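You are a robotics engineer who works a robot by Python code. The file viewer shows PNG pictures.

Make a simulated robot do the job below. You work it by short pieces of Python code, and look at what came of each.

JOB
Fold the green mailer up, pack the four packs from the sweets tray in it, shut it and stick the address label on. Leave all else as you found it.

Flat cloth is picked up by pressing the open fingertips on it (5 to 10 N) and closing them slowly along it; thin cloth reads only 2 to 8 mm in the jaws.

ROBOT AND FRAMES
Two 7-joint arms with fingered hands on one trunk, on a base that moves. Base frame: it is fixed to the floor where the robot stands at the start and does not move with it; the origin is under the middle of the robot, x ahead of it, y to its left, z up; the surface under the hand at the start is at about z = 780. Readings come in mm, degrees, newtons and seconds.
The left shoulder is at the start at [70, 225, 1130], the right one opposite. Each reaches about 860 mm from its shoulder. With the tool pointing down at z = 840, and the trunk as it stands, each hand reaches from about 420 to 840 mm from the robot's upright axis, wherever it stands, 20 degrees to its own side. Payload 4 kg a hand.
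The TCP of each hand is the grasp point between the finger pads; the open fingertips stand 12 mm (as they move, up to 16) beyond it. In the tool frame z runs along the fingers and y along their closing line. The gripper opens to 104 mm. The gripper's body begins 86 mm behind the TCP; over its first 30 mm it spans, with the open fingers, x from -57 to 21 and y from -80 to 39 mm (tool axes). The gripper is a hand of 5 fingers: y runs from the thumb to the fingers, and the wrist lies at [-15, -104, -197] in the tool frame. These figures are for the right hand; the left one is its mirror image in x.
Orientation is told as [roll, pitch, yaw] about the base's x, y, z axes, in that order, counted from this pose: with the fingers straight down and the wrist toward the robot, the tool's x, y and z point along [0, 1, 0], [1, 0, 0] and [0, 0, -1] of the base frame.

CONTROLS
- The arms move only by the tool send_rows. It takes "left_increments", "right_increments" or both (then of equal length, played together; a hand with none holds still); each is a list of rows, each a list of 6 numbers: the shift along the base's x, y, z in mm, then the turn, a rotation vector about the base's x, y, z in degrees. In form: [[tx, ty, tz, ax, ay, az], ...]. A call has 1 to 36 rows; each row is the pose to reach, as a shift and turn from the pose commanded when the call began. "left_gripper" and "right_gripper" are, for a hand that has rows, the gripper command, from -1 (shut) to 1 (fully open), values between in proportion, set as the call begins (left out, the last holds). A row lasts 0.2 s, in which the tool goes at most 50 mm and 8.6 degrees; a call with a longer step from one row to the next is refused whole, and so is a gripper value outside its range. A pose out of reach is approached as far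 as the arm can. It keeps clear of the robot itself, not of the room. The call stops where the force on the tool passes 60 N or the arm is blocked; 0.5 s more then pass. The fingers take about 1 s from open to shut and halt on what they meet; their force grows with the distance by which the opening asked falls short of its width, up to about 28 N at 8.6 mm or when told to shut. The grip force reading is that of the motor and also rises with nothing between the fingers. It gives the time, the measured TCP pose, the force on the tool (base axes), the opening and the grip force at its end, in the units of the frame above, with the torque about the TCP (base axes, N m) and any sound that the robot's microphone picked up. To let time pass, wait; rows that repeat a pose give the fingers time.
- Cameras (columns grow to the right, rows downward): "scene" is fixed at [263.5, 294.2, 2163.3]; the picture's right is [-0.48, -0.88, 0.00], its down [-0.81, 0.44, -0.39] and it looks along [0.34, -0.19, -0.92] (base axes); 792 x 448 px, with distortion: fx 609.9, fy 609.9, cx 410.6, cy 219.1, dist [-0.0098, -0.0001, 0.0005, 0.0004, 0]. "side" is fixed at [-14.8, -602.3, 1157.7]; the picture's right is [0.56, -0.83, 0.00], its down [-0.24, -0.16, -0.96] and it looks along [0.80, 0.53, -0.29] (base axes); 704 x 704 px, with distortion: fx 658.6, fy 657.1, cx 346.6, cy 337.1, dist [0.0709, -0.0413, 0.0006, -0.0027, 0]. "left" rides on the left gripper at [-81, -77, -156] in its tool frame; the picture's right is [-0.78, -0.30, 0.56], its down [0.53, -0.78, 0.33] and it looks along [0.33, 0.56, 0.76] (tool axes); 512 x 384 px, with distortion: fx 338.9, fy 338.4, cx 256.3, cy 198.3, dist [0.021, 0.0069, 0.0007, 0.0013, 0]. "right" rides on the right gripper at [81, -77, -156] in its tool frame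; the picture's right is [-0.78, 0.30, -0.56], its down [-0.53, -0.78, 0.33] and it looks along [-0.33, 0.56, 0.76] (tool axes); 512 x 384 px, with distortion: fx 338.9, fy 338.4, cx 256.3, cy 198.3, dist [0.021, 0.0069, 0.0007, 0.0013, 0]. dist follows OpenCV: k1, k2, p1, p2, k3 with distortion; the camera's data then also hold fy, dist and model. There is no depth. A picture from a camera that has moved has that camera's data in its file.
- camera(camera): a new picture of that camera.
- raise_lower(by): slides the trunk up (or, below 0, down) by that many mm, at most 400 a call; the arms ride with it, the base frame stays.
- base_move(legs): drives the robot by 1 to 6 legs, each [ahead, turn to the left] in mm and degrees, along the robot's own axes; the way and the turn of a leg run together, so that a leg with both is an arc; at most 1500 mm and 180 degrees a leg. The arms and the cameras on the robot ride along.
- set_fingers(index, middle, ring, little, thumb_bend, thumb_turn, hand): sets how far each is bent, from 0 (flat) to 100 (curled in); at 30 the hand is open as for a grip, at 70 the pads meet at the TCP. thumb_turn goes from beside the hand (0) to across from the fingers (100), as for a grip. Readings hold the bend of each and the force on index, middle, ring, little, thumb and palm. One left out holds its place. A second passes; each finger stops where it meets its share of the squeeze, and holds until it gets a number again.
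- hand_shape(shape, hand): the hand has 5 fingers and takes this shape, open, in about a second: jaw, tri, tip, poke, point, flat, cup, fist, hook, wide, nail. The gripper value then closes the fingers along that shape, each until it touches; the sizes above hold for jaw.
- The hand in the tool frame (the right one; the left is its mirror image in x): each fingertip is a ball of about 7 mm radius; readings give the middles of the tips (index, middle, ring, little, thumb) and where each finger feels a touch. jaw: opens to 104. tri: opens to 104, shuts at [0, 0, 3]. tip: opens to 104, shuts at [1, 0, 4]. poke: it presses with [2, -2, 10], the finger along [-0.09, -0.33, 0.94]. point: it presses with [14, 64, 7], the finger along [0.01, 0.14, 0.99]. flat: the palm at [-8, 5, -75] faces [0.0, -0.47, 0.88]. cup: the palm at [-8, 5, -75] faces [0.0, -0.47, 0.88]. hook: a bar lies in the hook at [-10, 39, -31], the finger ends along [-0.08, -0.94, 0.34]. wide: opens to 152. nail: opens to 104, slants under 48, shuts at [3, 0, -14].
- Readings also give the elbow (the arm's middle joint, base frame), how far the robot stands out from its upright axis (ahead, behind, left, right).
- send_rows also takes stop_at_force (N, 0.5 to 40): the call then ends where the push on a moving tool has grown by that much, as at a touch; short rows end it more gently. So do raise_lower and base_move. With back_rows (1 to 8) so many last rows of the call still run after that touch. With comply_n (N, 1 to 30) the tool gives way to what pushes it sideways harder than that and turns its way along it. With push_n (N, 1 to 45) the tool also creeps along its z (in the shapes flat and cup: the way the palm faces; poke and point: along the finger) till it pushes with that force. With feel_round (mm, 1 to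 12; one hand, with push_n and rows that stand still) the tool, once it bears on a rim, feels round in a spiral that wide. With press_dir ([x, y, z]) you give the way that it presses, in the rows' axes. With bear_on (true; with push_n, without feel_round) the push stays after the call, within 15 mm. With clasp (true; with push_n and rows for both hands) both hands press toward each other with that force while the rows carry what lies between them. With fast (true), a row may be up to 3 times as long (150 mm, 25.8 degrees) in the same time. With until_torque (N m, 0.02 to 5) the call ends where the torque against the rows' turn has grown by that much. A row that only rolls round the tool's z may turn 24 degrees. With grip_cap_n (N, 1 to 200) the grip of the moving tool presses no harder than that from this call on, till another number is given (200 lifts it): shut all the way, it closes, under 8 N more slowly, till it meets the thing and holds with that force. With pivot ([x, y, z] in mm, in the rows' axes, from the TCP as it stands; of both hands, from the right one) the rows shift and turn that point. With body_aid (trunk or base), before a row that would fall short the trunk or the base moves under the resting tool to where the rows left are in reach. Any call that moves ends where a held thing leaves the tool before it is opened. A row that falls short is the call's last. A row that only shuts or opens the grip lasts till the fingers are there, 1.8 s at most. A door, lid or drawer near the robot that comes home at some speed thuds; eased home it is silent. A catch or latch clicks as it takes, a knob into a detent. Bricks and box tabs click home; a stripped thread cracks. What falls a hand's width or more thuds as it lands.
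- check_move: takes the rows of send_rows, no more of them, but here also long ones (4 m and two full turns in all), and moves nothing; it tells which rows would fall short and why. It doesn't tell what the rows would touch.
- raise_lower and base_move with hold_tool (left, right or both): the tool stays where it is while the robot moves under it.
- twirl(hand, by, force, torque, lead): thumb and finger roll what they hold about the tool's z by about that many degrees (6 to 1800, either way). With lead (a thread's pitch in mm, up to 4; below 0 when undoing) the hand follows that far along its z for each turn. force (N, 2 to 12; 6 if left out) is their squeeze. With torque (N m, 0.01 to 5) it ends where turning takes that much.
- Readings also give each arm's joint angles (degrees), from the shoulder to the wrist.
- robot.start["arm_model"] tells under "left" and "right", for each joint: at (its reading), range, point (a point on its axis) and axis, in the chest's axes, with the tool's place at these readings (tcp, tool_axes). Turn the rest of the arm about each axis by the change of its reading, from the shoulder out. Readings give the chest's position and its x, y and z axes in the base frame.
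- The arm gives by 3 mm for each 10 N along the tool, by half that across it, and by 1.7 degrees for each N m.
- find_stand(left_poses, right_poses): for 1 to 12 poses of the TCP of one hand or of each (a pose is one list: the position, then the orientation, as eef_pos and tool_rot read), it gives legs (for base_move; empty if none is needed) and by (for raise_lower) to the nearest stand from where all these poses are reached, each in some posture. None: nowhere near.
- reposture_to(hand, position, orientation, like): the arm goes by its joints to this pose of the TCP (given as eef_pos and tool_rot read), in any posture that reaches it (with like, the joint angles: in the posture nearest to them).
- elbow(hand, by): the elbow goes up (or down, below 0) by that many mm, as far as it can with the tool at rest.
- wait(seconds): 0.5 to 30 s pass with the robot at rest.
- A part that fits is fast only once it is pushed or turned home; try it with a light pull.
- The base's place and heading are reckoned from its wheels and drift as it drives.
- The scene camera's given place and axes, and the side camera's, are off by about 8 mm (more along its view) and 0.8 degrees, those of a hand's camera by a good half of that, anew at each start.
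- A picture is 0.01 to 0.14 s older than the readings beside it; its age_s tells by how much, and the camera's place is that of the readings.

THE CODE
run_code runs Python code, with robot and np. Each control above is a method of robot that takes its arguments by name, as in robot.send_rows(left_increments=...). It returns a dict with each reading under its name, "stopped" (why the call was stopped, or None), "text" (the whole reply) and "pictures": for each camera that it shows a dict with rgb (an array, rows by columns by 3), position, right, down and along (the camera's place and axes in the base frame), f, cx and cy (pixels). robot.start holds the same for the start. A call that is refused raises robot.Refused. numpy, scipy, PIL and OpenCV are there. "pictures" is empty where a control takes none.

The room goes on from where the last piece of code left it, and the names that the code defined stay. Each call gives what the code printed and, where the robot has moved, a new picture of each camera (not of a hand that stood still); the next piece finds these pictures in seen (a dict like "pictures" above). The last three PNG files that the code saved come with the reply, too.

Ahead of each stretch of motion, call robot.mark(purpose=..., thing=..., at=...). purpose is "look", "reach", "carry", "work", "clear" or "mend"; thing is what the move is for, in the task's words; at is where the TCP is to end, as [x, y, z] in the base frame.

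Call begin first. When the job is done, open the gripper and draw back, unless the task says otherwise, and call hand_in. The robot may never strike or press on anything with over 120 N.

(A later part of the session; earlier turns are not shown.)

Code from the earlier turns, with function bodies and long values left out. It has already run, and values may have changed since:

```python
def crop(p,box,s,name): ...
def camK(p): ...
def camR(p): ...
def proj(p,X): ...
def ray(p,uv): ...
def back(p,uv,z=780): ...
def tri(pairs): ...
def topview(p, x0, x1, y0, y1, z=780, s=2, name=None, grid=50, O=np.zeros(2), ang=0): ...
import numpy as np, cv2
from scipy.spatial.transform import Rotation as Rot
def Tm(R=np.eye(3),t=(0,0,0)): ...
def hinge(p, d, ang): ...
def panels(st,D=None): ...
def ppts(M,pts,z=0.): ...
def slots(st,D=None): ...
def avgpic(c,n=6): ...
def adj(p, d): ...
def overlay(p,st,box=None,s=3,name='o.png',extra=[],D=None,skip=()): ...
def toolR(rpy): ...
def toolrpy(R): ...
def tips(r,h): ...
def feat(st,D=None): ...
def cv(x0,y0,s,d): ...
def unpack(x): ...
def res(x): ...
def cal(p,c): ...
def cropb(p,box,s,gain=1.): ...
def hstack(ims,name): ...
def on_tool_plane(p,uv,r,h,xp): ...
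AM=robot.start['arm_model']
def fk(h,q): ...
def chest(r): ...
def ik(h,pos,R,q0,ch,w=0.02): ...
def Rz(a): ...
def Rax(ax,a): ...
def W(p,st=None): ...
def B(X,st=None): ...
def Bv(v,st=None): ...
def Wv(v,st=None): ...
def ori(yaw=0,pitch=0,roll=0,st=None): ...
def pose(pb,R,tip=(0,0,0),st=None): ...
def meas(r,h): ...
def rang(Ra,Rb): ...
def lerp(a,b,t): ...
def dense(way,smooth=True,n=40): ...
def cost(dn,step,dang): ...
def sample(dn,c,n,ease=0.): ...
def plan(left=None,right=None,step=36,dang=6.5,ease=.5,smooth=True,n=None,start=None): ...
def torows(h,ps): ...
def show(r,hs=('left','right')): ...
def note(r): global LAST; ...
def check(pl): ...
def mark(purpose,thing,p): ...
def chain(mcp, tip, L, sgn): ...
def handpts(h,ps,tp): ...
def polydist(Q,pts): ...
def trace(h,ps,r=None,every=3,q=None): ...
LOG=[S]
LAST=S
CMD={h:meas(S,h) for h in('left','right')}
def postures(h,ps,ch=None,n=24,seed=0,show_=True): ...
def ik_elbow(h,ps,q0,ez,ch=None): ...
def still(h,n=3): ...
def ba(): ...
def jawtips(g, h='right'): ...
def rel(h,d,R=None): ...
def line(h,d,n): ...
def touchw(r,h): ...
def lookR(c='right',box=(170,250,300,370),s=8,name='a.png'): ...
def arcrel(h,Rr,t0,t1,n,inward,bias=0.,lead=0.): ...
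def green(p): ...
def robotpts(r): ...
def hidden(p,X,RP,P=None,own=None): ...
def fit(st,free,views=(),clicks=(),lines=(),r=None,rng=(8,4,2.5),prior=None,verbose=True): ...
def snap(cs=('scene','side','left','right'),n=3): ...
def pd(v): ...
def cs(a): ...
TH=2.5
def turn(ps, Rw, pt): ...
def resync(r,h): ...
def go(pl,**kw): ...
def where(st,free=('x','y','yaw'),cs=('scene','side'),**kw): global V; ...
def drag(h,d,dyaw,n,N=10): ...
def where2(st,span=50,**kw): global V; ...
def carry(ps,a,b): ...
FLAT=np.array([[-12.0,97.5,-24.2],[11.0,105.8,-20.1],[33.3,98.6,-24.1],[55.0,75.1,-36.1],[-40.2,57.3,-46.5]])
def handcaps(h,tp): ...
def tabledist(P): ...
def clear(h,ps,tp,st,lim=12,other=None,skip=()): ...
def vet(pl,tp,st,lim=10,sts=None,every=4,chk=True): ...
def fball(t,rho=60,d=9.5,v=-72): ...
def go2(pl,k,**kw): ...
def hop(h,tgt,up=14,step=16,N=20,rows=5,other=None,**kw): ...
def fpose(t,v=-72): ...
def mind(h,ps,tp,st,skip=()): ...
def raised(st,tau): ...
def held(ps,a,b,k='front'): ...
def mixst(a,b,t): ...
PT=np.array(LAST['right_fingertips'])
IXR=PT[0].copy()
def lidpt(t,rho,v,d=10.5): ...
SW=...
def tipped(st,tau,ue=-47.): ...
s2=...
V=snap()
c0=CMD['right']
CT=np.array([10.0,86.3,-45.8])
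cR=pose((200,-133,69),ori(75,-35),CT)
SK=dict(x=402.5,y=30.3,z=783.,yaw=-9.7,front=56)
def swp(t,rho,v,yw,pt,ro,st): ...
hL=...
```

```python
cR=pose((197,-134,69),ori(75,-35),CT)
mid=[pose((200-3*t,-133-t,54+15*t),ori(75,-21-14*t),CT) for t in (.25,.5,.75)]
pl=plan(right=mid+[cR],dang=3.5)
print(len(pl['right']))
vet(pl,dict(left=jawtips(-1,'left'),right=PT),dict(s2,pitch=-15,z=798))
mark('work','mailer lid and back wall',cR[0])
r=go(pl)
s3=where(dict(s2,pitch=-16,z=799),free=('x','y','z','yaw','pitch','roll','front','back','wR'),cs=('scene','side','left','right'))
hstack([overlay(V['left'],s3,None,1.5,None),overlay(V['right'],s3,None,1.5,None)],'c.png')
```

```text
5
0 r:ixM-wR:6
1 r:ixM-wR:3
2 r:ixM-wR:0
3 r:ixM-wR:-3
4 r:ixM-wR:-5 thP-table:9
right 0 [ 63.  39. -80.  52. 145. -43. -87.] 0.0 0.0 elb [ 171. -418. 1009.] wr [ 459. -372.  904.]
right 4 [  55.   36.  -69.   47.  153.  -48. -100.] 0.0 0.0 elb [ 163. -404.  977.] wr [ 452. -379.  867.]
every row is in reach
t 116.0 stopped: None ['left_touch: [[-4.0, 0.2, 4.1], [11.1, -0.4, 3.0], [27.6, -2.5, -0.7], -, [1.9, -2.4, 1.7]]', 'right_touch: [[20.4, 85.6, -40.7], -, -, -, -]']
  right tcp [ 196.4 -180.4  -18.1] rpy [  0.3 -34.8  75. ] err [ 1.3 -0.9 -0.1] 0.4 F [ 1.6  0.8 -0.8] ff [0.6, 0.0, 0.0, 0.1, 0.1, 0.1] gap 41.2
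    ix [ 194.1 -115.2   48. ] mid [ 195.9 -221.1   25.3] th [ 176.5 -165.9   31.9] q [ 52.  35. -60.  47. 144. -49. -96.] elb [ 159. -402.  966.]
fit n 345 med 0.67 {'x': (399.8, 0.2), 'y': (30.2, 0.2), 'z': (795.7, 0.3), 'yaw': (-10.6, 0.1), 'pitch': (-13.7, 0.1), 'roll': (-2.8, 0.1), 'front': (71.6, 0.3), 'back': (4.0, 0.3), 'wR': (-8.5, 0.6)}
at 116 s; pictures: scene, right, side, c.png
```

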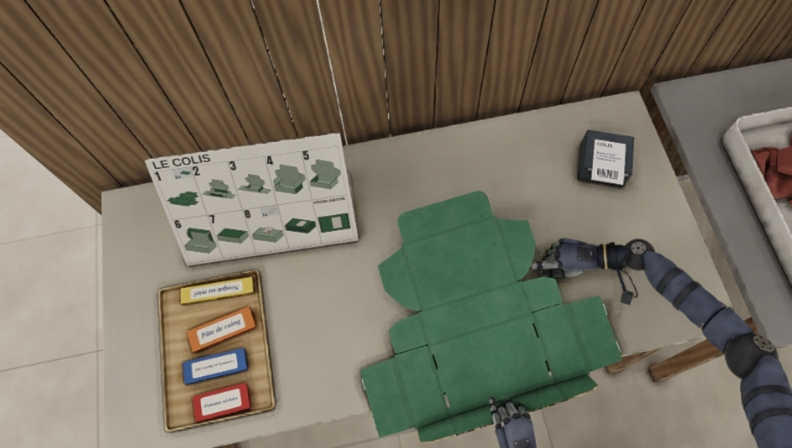

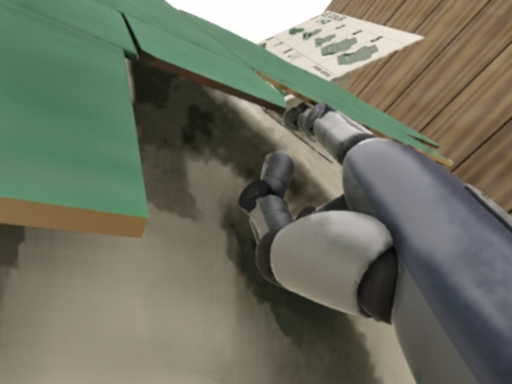

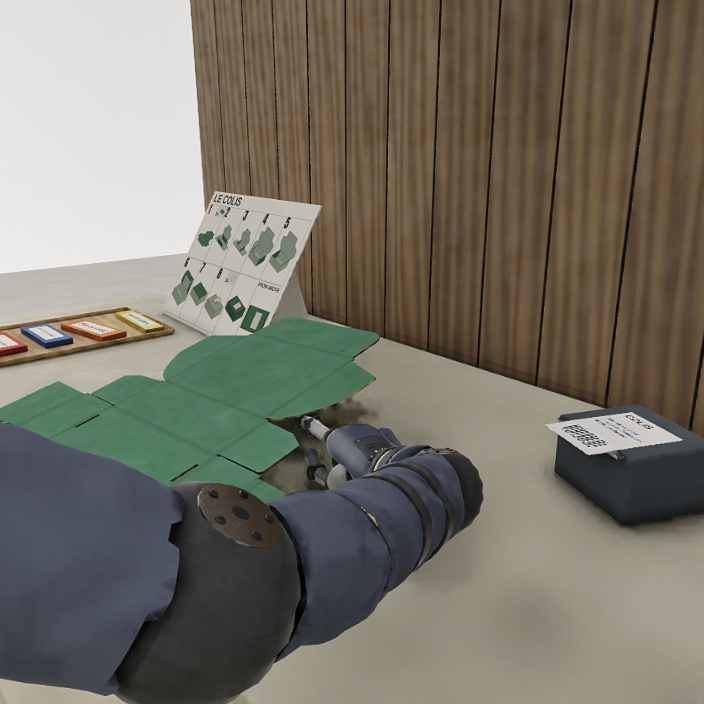

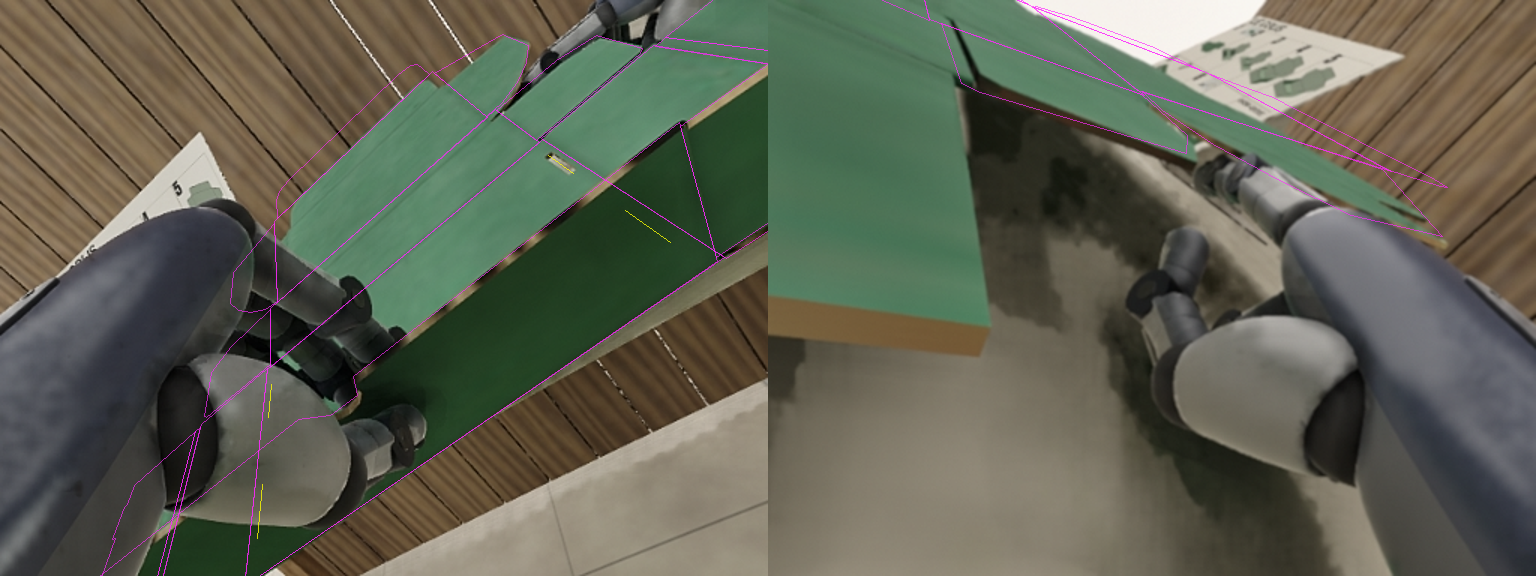

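```python
s3=fit(dict(s2,pitch=-13.3,z=796,yaw=-10.4),['x','y','z','yaw','pitch','roll','front','wR'],[V[c] for c in V],rng=(14,8,4,2.5))
hstack([overlay(V['left'],s3,None,1.5,None),overlay(V['right'],s3,None,1.5,None)],'c.png')
tpR=np.array(LAST['right_fingertips'])
print(clear('right',meas(LAST,'right'),tpR,s3,lim=25))
print(B(V['right']['position']),B(feat(s3)['iR1']),B(feat(s3)['iR10']),LAST['right_torque'],LAST['left_torque'],LAST['left_contact_force'],tpR)
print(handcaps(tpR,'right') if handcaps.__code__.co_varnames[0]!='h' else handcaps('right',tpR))
```

```text
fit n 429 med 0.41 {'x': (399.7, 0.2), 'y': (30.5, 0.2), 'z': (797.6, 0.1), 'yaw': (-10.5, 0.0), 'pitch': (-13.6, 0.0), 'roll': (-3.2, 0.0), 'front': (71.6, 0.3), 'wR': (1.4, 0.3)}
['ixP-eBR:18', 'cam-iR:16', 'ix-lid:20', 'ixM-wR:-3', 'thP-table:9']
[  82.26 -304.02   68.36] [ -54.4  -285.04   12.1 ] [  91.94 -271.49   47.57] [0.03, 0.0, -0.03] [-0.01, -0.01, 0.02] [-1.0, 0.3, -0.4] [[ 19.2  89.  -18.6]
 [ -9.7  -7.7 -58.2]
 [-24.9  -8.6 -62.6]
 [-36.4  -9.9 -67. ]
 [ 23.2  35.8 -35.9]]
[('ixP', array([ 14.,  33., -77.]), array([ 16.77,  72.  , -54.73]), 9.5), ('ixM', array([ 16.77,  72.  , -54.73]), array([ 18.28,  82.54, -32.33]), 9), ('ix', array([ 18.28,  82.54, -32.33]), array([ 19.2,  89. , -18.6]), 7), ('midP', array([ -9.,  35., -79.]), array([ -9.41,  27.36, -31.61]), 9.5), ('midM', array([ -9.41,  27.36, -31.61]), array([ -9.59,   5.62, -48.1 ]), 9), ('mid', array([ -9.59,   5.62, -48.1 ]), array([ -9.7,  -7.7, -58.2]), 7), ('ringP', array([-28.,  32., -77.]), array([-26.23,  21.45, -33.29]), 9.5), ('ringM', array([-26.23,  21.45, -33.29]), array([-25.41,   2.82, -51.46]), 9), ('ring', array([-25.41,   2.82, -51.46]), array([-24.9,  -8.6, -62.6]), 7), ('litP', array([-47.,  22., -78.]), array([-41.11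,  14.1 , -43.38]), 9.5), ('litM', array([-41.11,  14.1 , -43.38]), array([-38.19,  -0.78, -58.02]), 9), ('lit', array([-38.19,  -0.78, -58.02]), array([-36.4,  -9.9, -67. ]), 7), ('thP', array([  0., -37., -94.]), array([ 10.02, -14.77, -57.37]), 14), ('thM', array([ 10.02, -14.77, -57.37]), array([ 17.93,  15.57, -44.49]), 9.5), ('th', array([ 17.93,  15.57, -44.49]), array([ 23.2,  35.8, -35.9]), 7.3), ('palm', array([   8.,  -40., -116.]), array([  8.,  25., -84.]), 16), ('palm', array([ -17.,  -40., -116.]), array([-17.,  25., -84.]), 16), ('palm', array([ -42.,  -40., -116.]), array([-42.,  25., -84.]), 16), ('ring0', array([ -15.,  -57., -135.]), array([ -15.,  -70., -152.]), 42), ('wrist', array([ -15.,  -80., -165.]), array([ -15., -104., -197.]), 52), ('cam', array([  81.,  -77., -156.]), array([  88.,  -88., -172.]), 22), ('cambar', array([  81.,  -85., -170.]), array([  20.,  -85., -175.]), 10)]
at 116 s; pictures: c.png
```

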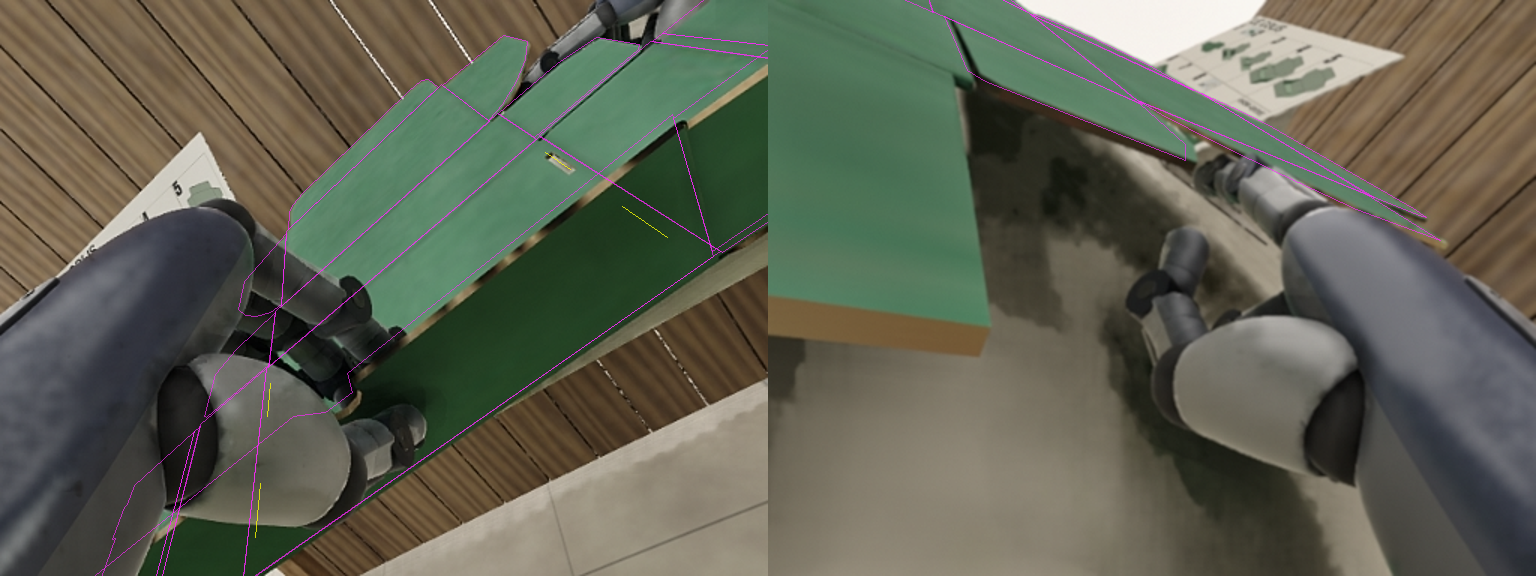

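```python
PIP=np.array([16.8,72,-54.7])
print('PIP now',B(meas(LAST,'right')[0]+meas(LAST,'right')[1]@PIP), 'wing pts',[B(feat(s3)[k]).round() for k in ('wR2','wR3','wR4')],LAST['right_bend'])
# state tipped on the table edge
def tipst(fl,tau,ue=-47.):
    # rotate a flat state about the table edge (ST frame line u=ue)
    ax=Wv([0,1,0]);Rw=Rot.from_rotvec(-np.radians(tau)*ax).as_matrix();c=W([ue,0,-TH])
    o=c+Rw@(np.array([fl['x'],fl['y'],fl['z']])-c);Rb=Rw@Rz(fl['yaw'])
    y,p_,r_=Rot.from_matrix(Rb).as_euler('ZYX',degrees=True)
    return dict(fl,x=o[0],y=o[1],z=o[2],yaw=y,pitch=p_,roll=r_)
FLs=dict(x=401.3,y=30.3,z=783.,yaw=-10.5,front=71.6)
print(tipst(FLs,13.6),s3)
s4=tipst(FLs,18.5);s4['front']=74
print(B(held(meas(LAST,'left'),s3,s4)[0]),B(meas(LAST,'left')[0]),B(CMD['left'][0]))
for yw,pt,z in [(80,-25,57),(84,-25,57),(80,-22,57),(86,-22,57)]:
    ps=pose((198,-117,z),ori(yw,pt),PIP)
    print(yw,pt,clear('right',ps,tpR,s4,lim=18),clear('right',ps,PT,tipst(FLs,15.5),lim=15),clear('right',ps,tpR,dict(FLs,back=38),lim=15))
    print(ik('right',ps[0],ps[1],np.array(LAST['right_joint angles']),chest(LAST))[:3])
print(AM['right']['range'])
```

```text
PIP now [ 187.68 -149.21   67.98] wing pts [array([ 182., -128.,   65.]), array([ 205., -144.,   72.]), array([ 232., -156.,   80.])] [6.0, 100.0, 100.0, 100.0, 100.0, 81.0]
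{'x': np.float64(399.5228177046887), 'y': np.float64(30.802891899400734), 'z': np.float64(793.4891080398547), 'yaw': np.float64(-10.34801476918099), 'front': 71.6, 'pitch': np.float64(-13.54074612719801), 'roll': np.float64(-1.280164083262419)} {'x': 399.6530356088425, 'y': 30.451741959997193, 'z': 797.5982200940979, 'yaw': -10.508417391057051, 'front': 71.5768519005737, 'pitch': -13.568186049427487, 'back': -0.44511873500693633, 'lid': 1.1939675396462897, 'roll': -3.164390217885375, 'wR': 1.385410555602753}
[-108.95  -10.92   29.75] [-107.79   -9.57   38.1 ] [-107.32   -9.34   36.43]
80 -25 ['ixP-wR:10', 'ringP-table:9'] ['ixM-lid:9', 'ixP-wR:-5', 'ringP-table:9'] ['ixP-wR:4', 'ringP-table:9']
(array([ 61.22,  27.98, -68.51,  35.22, 136.5 , -55.11, -91.17]), np.float64(0.00466704681449553), np.float64(0.0023057985345799436))
84 -25 ['ixP-wR:10', 'ringP-table:9'] ['ixM-lid:9', 'ixP-wR:-5', 'ringP-table:9'] ['ixP-wR:5', 'ringP-table:9']
(array([ 64.12,  21.61, -67.85,  21.14, 137.03, -64.52, -97.79]), np.float64(0.0234213442396882), np.float64(0.010457922377499054))
80 -22 ['ixP-wR:8', 'ringP-table:11'] ['ixM-lid:10', 'ixP-wR:-6', 'ringP-table:11'] ['ixP-wR:2', 'ringP-table:11']
(array([ 62.57,  29.15, -70.91,  37.71, 134.15, -53.99, -87.33]), np.float64(0.0028567349037494963), np.float64(0.0018339270822302573))
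86 -22 ['ixP-wR:9', 'ringP-table:11'] ['ixM-lid:9', 'ixP-wR:-5', 'ringP-table:11'] ['ixP-wR:4', 'ringP-table:11']
(array([ 66.82,  18.49, -69.57,  14.47, 135.22, -68.48, -98.78]), np.float64(0.055795112366070085), np.float64(0.024305841690428088))
[[-66.0, 170.0], [-23.0, 147.0], [-147.0, 147.0], [2.0, 144.0], [-164.0, 164.0], [-115.0, 115.0], [-172.0, 172.0]]
at 116 s; pictures: none, as the robot has not moved
```

```python
cR=pose((196,-116,58),ori(79,-24),PIP)
pR=[CMD['right']]+plan(right=[pose((189,-146,61),ori(76,-30),PIP),cR],n=5)['right']
l0=CMD['left'];l1=(l0[0]+Wv([-1,0,-8.5]),l0[1])
pL=[lerp(l0,l1,t) for t in (.45,.85,1,1,1,1)]
pl=dict(left=pL,right=pR)
vet(pl,dict(left=jawtips(-1,'left'),right=tpR),s4,lim=9)
mark('work','mailer lid and back wall',cR[0])
r=go(pl)
s5=where(s4,free=('x','y','z','yaw','pitch','roll','front'),cs=('scene','side','left','right'),rng=(14,8,4,2.5))
hstack([overlay(V['left'],s5,None,1.5,None),overlay(V['right'],s5,None,1.5,None)],'c.png')
```

```text
0 l:th-front:-5 | r:ixM-wR:5
1 l:th-front:-3 | r:ixM-wR:8 thP-table:8
2 l:th-front:-2 | r:thP-table:8
3 l:th-front:-2 | r:ixP-wR:8
4 l:th-front:-2 | r:ixP-wR:8
5 l:th-front:-2 | r:ixP-wR:8
left 0 [ 37.  41. -88. 132. -34. -74.  82.] 0.0 0.0 elb [ 89. 427. 919.] wr [107. 117. 911.]
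left 4 [ 37.  41. -88. 131. -35. -73.  83.] 0.0 0.0 elb [ 88. 427. 917.] wr [106. 117. 907.]
left 5 [ 37.  41. -88. 131. -35. -73.  83.] 0.0 0.0 elb [ 88. 427. 917.] wr [106. 117. 907.]
right 0 [ 52.  35. -60.  47. 144. -49. -96.] 0.0 0.0 elb [ 158. -401.  963.] wr [ 452. -379.  867.]
right 4 [ 59.  32. -68.  42. 137. -51. -89.] 0.0 0.0 elb [ 184. -384.  986.] wr [ 479. -360.  894.]
right 5 [ 61.  30. -70.  40. 136. -52. -88.] 0.0 0.0 elb [ 193. -374.  991.] wr [ 489. -350.  899.]
every row is in reach
t 117.7 stopped: None ['left_touch: [[-4.6, 1.4, 4.3], [9.4, -0.8, 3.3], -, -, [3.2, -3.0, 2.1]]', 'right_touch: [[7.8, 75.9, -62.1], -, -, -, -]']
  left tcp [-108.8   -9.5   28. ] rpy [  1.1 -36.7  -1.6] err [-0.5 -0.2  0.1] 0.2 F [-0.  -0.2 -0.6] ff [12.8, 3.7, 0.0, 0.0, 16.5, 0.0] gap 1.6
    ix [-102.7  -12.7   27.9] mid [-103.9    0.3   28.2] th [-113.9   -7.8   21.8] q [ 36.  41. -88. 131. -35. -73.  83.] elb [ 89. 428. 915.]
  right tcp [ 206.  -161.3  -19.9] rpy [  0.1 -23.9  79.1] err [1.8 0.7 1.4] 0.2 F [ 0.4  0.1 -0.8] ff [0.7, 0.0, 0.0, 0.0, 0.1, 0.0] gap 52.9
    ix [217.8 -82.1  50.1] mid [ 209.8 -193.2   30.2] th [ 186.7 -139.1   27.5] q [ 61.  30. -69.  39. 135. -53. -88.] elb [ 194. -372.  992.]
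fit n 370 med 0.48 {'x': (403.2, 0.2), 'y': (39.6, 0.2), 'z': (793.0, 0.2), 'yaw': (-7.3, 0.0), 'pitch': (-15.3, 0.0), 'roll': (-2.9, 0.1), 'front': (68.6, 0.3)}
at 118 s; pictures: scene, right, left, side, c.png
```

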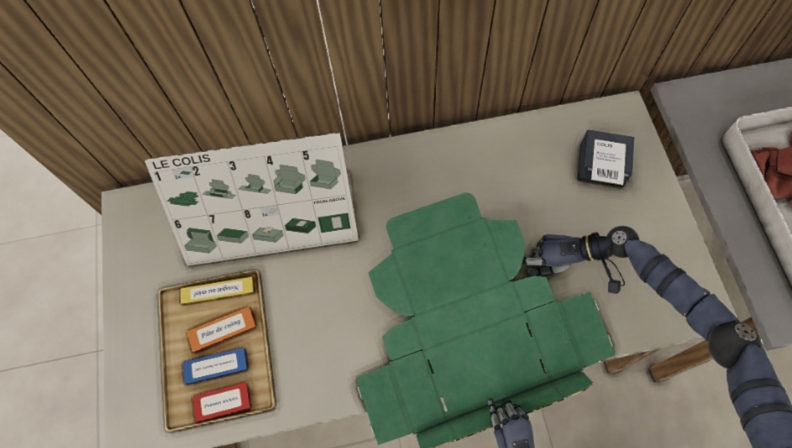

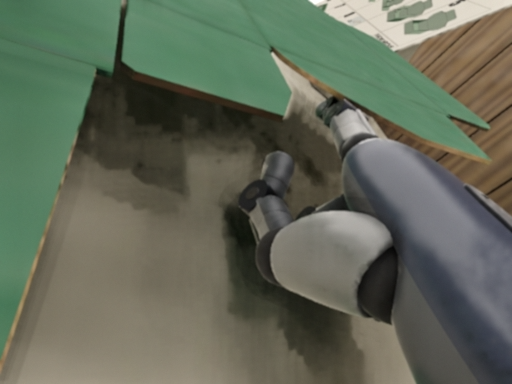

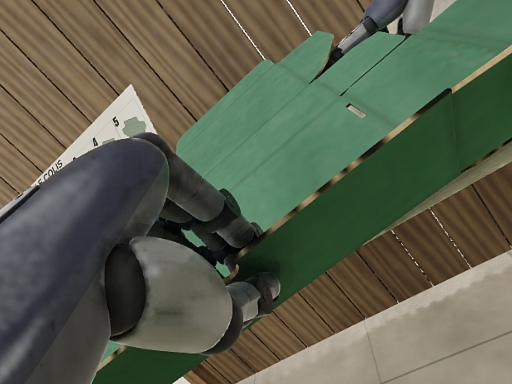

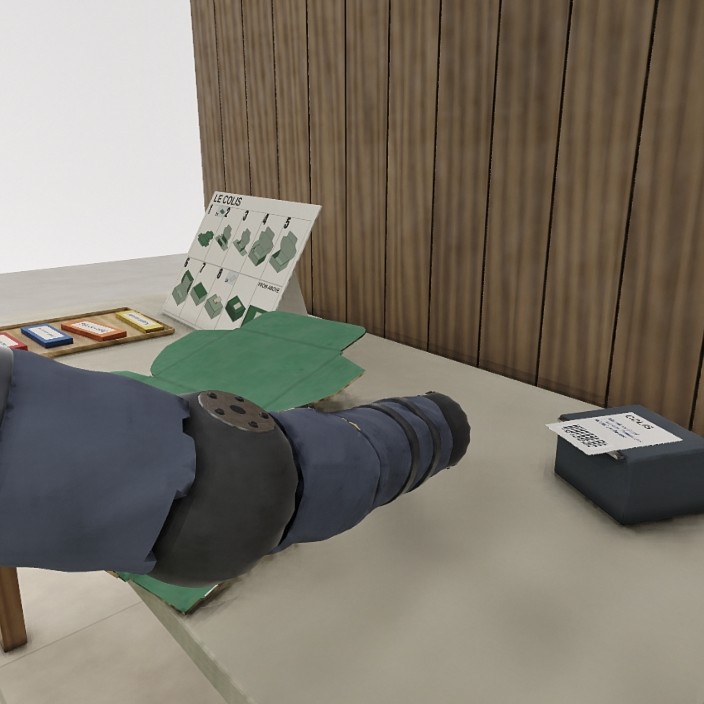

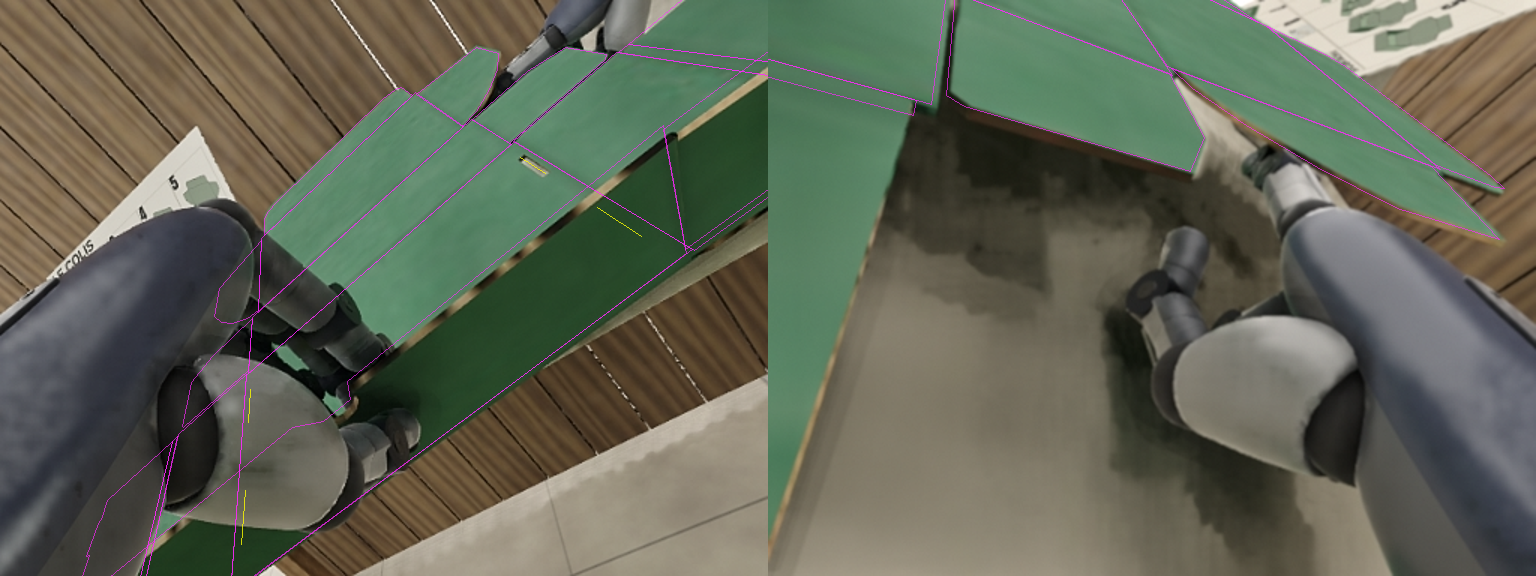

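```python
print(tipst(dict(x=405,y=39.2,z=783.,yaw=-7.5),15.3))
SK=dict(x=405.,y=39.2,z=783.,yaw=-7.5,front=58)
hL=pose((-2,80,3),ori(-70,-8,0,SK),FLAT[1],SK)
l0=CMD['left']
w1=(l0[0]+Wv([-14,2,42]),lerp(l0,hL,.06)[1])
w2=(hL[0]+[0,0,95],lerp(l0,hL,.7)[1]);w2=(w2[0]+Wv([-15,-15,0]),w2[1])
w3=(hL[0]+[0,0,72],hL[1])
pl=dict(left=[l0,l0]+plan(left=[w1,w2,w3],dang=7.5)['left'])
print(len(pl['left']))
vet(pl,dict(left=jawtips(-.2,'left')),dict(s5,front=62),lim=14)
print(clear('left',w3,FLAT,dict(s5,front=62),lim=40),clear('left',w3,jawtips(1,'left'),dict(s5,front=62),lim=40))
for t in (0,.33,.66,1):
    print(t,clear('left',(hL[0]+[0,0,10*(1-t)],hL[1]),FLAT,dict(tipst(SK,15*(1-t)),back=40*t,front=72),lim=14))
```

```text
{'x': np.float64(402.79503002121885), 'y': np.float64(39.82394361213046), 'z': np.float64(795.0607805404044), 'yaw': np.float64(-7.199498908221021), 'pitch': np.float64(-15.135887608901541), 'roll': np.float64(-2.2615146716659646)}
14
Traceback (most recent call last):
  File "code77", line 11, in <module>
    vet(pl,dict(left=jawtips(-.2,'left')),dict(s5,front=62),lim=14)
    ~~~^^^^^^^^^^^^^^^^^^^^^^^^^^^^^^^^^^^^^^^^^^^^^^^^^^^^^^^^^^^^
KeyError: 'right'
at 118 s; pictures: none, as the robot has not moved
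```

```python
tpR=np.array(LAST['right_fingertips'])
vet(pl,dict(left=jawtips(-.2,'left'),right=tpR),dict(s5,front=62),lim=14)
print(clear('left',w3,FLAT,dict(s5,front=62),lim=40),clear('left',w3,jawtips(1,'left'),dict(s5,front=62),lim=40))
for t in (0,.33,.66,1):
    print(t,clear('left',(hL[0]+[0,0,10*(1-t)],hL[1]),FLAT,dict(tipst(SK,15*(1-t)),back=40*t,front=72),lim=14))
```

```text
0 l:th-front:13
1 l:th-front:13
2 l:th-front:6
3 l:th-front:6
4 l:th-front:4
5 l:th-front:2
6 l:th-front:7
left 0 [ 36.  41. -88. 131. -35. -73.  83.] 0.0 0.0 elb [ 87. 427. 917.] wr [106. 117. 907.]
left 4 [ 44.  50. -86. 140. -20. -67.  75.] 0.0 0.0 elb [ 92. 464. 964.] wr [114. 154. 962.]
left 8 [ 101.   68. -130.  121.   33.   -8.   42.] 0.0 0.0 elb [  67.  527. 1142.] wr [243. 315. 998.]
left 12 [ 79.  62. -96.  97. 123. -42. -61.] 0.0 0.0 elb [ 100.  508. 1092.] wr [ 353.  349. 1007.]
left 13 [ 79.  60. -96.  93. 125. -46. -64.] 0.0 0.0 elb [ 111.  501. 1089.] wr [ 367.  347. 1004.]
every row is in reach
[] ['ring-base:36', 'ring-sL:36', 'mid-table:40']
0 ['ring-base:-4', 'lit-sL:2', 'mid-table:8']
0.33 ['mid-base:-3', 'lit-sL:4', 'mid-table:5']
0.66 ['mid-base:-4', 'lit-sL:6', 'mid-table:2']
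1 ['mid-base:-4', 'th-front:13', 'thP-eFL:12', 'lit-sL:8', 'mid-table:-2']
at 118 s; pictures: scene, side
```

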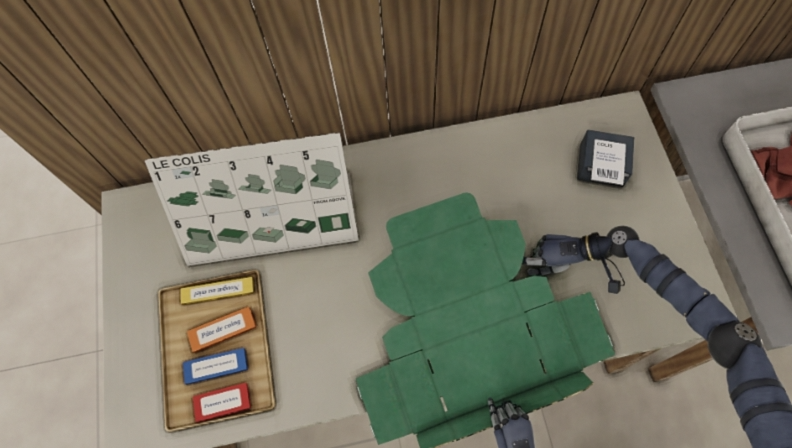

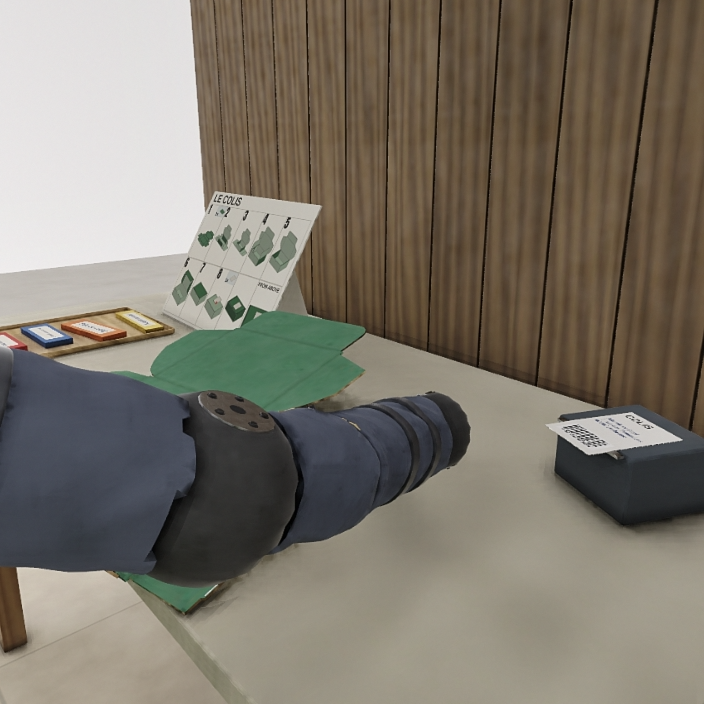

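```python
w1=(l0[0]+Wv([-20,2,34]),lerp(l0,hL,.03)[1]);w1b=(l0[0]+Wv([-12,18,82]),lerp(l0,hL,.2)[1])
w2=(hL[0]+[0,0,105]+Wv([-15,-15,0]),lerp(l0,hL,.7)[1])
pl=dict(left=[l0,l0]+plan(left=[w1,w1b,w2,w3],dang=7.5)['left'])
vet(pl,dict(left=jawtips(.1,'left'),right=tpR),dict(s5,front=62),lim=14,chk=False)
mark('reach','mailer floor (hold it down)',w3[0])
r=go(pl,left_gripper=.1)
s6=where(s5,free=('x','y','z','yaw','pitch','roll','front'),cs=('scene','side','right'),rng=(14,8,4,2.5))
```

```text
left 0 [ 36.  41. -88. 131. -35. -73.  83.] 0.0 0.0 elb [ 87. 427. 917.] wr [106. 117. 907.]
left 4 [ 46.  49. -84. 144. -16. -71.  73.] 0.0 0.0 elb [101. 460. 968.] wr [108. 150. 988.]
left 8 [  81.   72. -102.  125.   53.  -18.   20.] 0.0 0.0 elb [  47.  534. 1104.] wr [ 235.  302. 1019.]
left 12 [ 72.  62. -87.  97. 119. -45. -59.] 0.0 0.0 elb [  94.  508. 1075.] wr [ 353.  349. 1008.]
left 13 [ 72.  60. -87.  93. 120. -49. -62.] 0.0 0.0 elb [ 106.  501. 1072.] wr [ 367.  347. 1004.]
t 122.6 stopped: None []
  left tcp [-72.3 177.3  40.6] rpy [  0.   -7.9 -61.6] err [ 0.2 -0.4  0.2] 0.1 F [ 0.1 -0.4  0.2] ff [0.0, 0.0, 0.1, 0.0, 0.0, 0.1] gap 57.4
    ix [-60.5 143.1  42.2] mid [-45.8 151.2  41.1] th [-89.2 208.3  32.3] q [  85.   59. -105.   93.  130.  -44.  -67.] elb [ 114.  497. 1104.]
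fit n 95 med 0.94 {'x': (445.1, 0.8), 'y': (54.9, 0.6), 'z': (763.5, 0.9), 'yaw': (-10.5, 0.1), 'pitch': (-19.9, 0.3), 'roll': (-7.0, 0.3), 'front': (60.7, 1.4)}
at 123 s; pictures: scene, left, side
```

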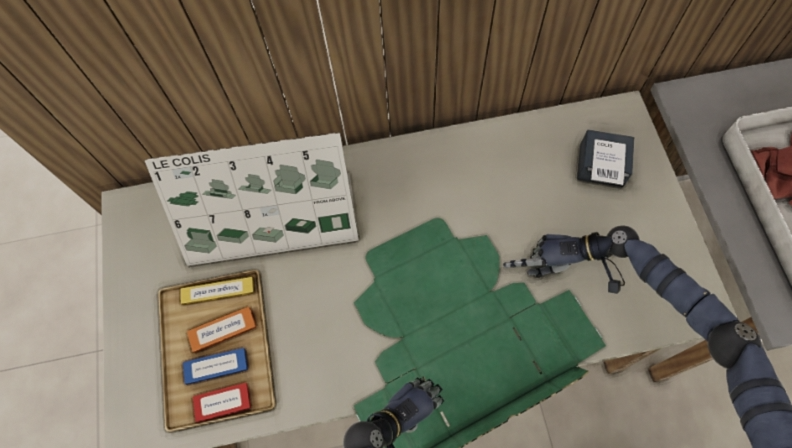

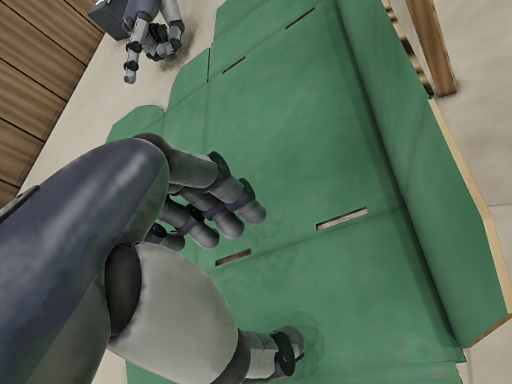

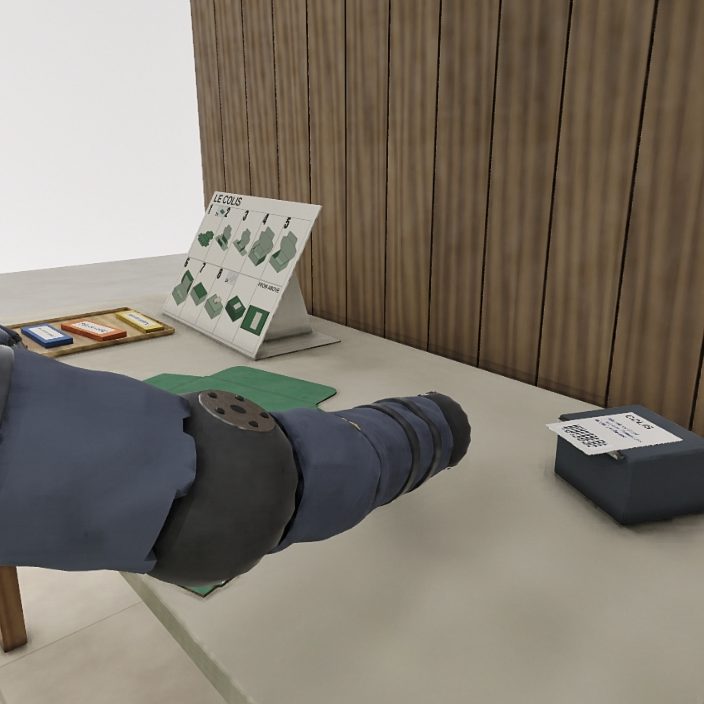

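```python
s6=where2(dict(x=405,y=55,z=783.,yaw=0,front=60),span=24)
V=snap()
s6=fit(s6,['x','y','yaw','front'],[V[c] for c in V])
overlay(V['scene'],s6,(200,0,700,448),2,'a.png')
overlay(V['left'],s6,None,2,'b.png')
overlay(V['right'],s6,None,2,'c.png')
print(B([s6['x'],s6['y'],783]))
```

```text
fit n 140 med 0.32 {'x': (391.6, 0.2), 'y': (58.1, 0.4), 'yaw': (0.2, 0.1)}
fit n 262 med 0.42 {'x': (391.5, 0.2), 'y': (57.0, 0.2), 'yaw': (0.3, 0.0), 'front': (67.9, 0.2)}
[-18.76  27.75   0.  ]
at 123 s; pictures: a.png, b.png, c.png
```

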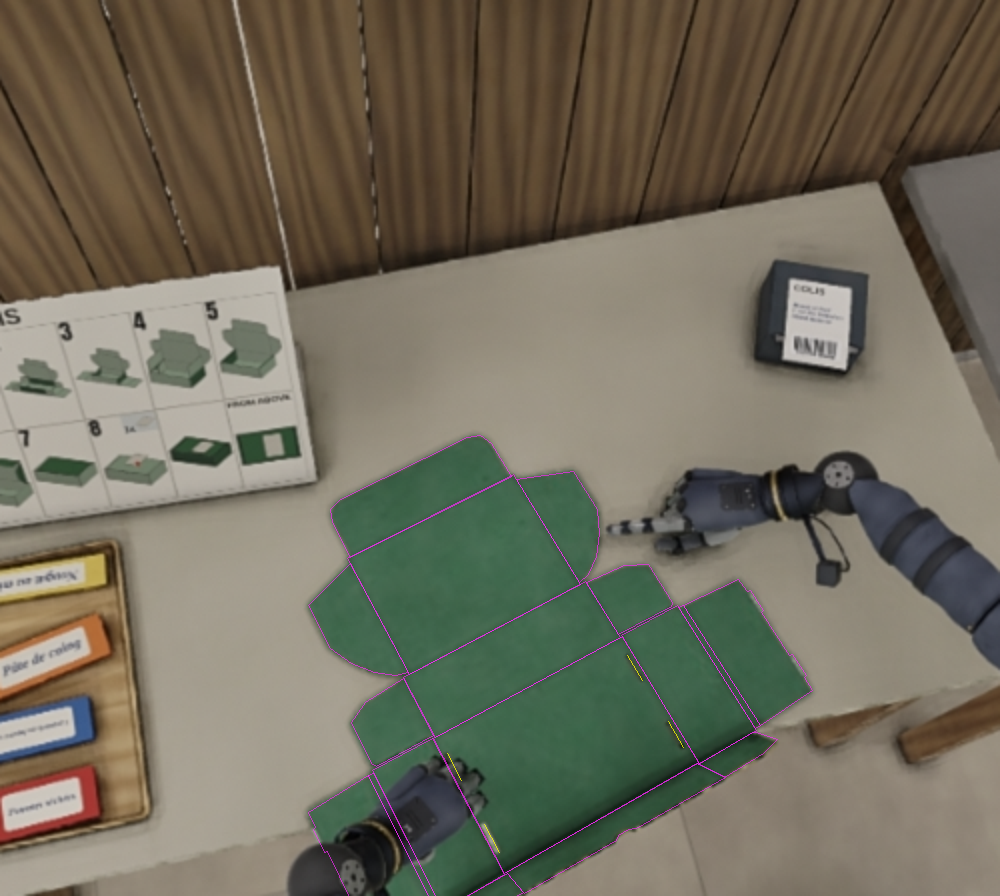

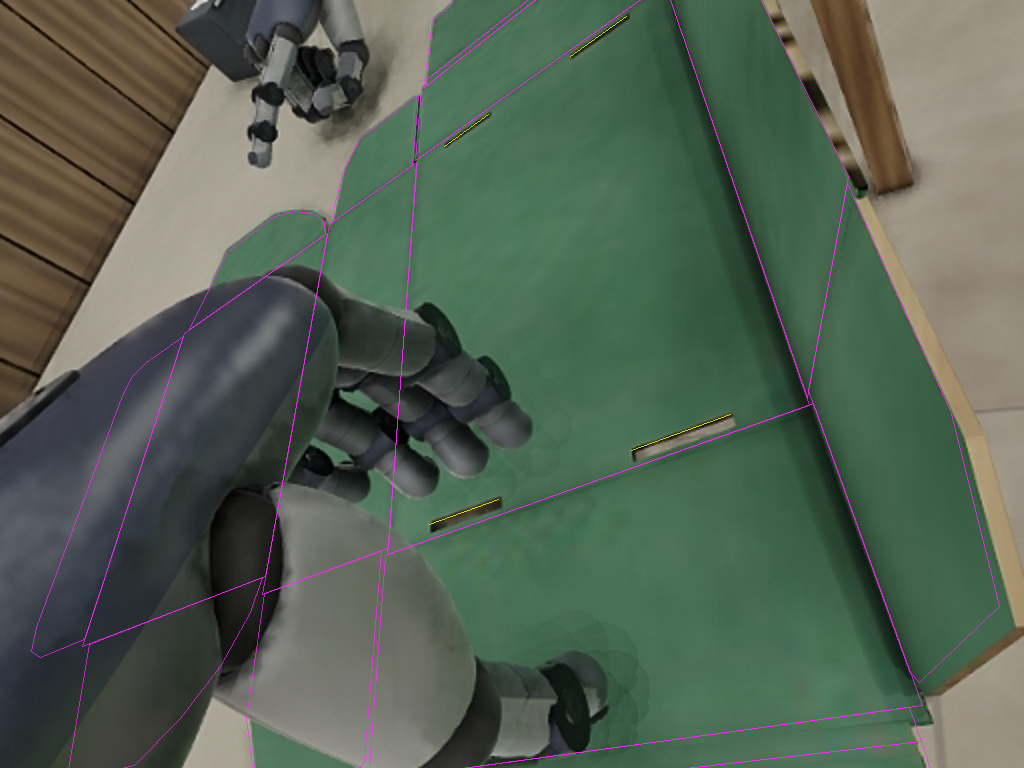

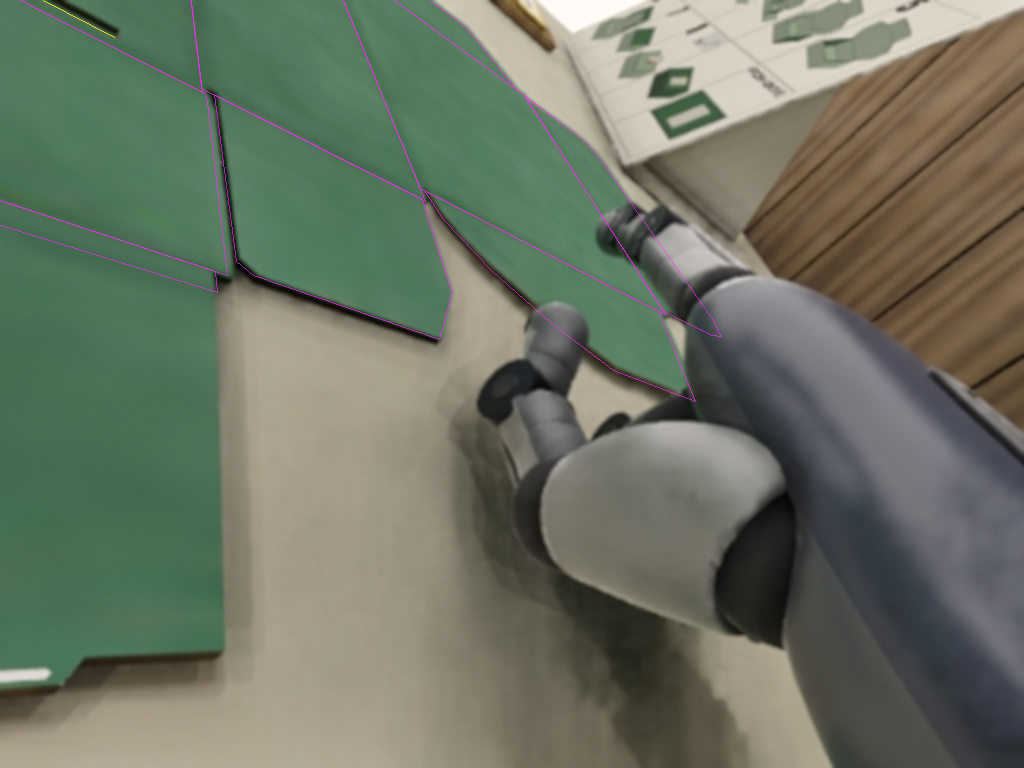

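```python
print(len(LOG),type(LOG[0]))
for i,r_ in enumerate(LOG):
    if not isinstance(r_,dict): print(i,r_);continue
    h='right'
    ff=r_[h+'_finger forces']
    print(i,r_['clock'],r_[h+'_shape'],'F',np.round(r_[h+'_contact_force'],1),'ff',ff[:5],'ix',r_[h+'_fingertips'][0],'mid',r_[h+'_fingertips'][1],'tch',r_[h+'_touch'][:2],'rpy',r_[h+'_tool_rot'])
```

```text
65 <class 'dict'>
Traceback (most recent call last):
  File "code81", line 7, in <module>
    print(i,r_['clock'],r_[h+'_shape'],'F',np.round(r_[h+'_contact_force'],1),'ff',ff[:5],'ix',r_[h+'_fingertips'][0],'mid',r_[h+'_fingertips'][1],'tch',r_[h+'_touch'][:2],'rpy',r_[h+'_tool_rot'])
                                                                                                                                                         ~~^^^^^^^^^^^^
KeyError: 'right_touch'
at 123 s; pictures: none, as the robot has not moved
```

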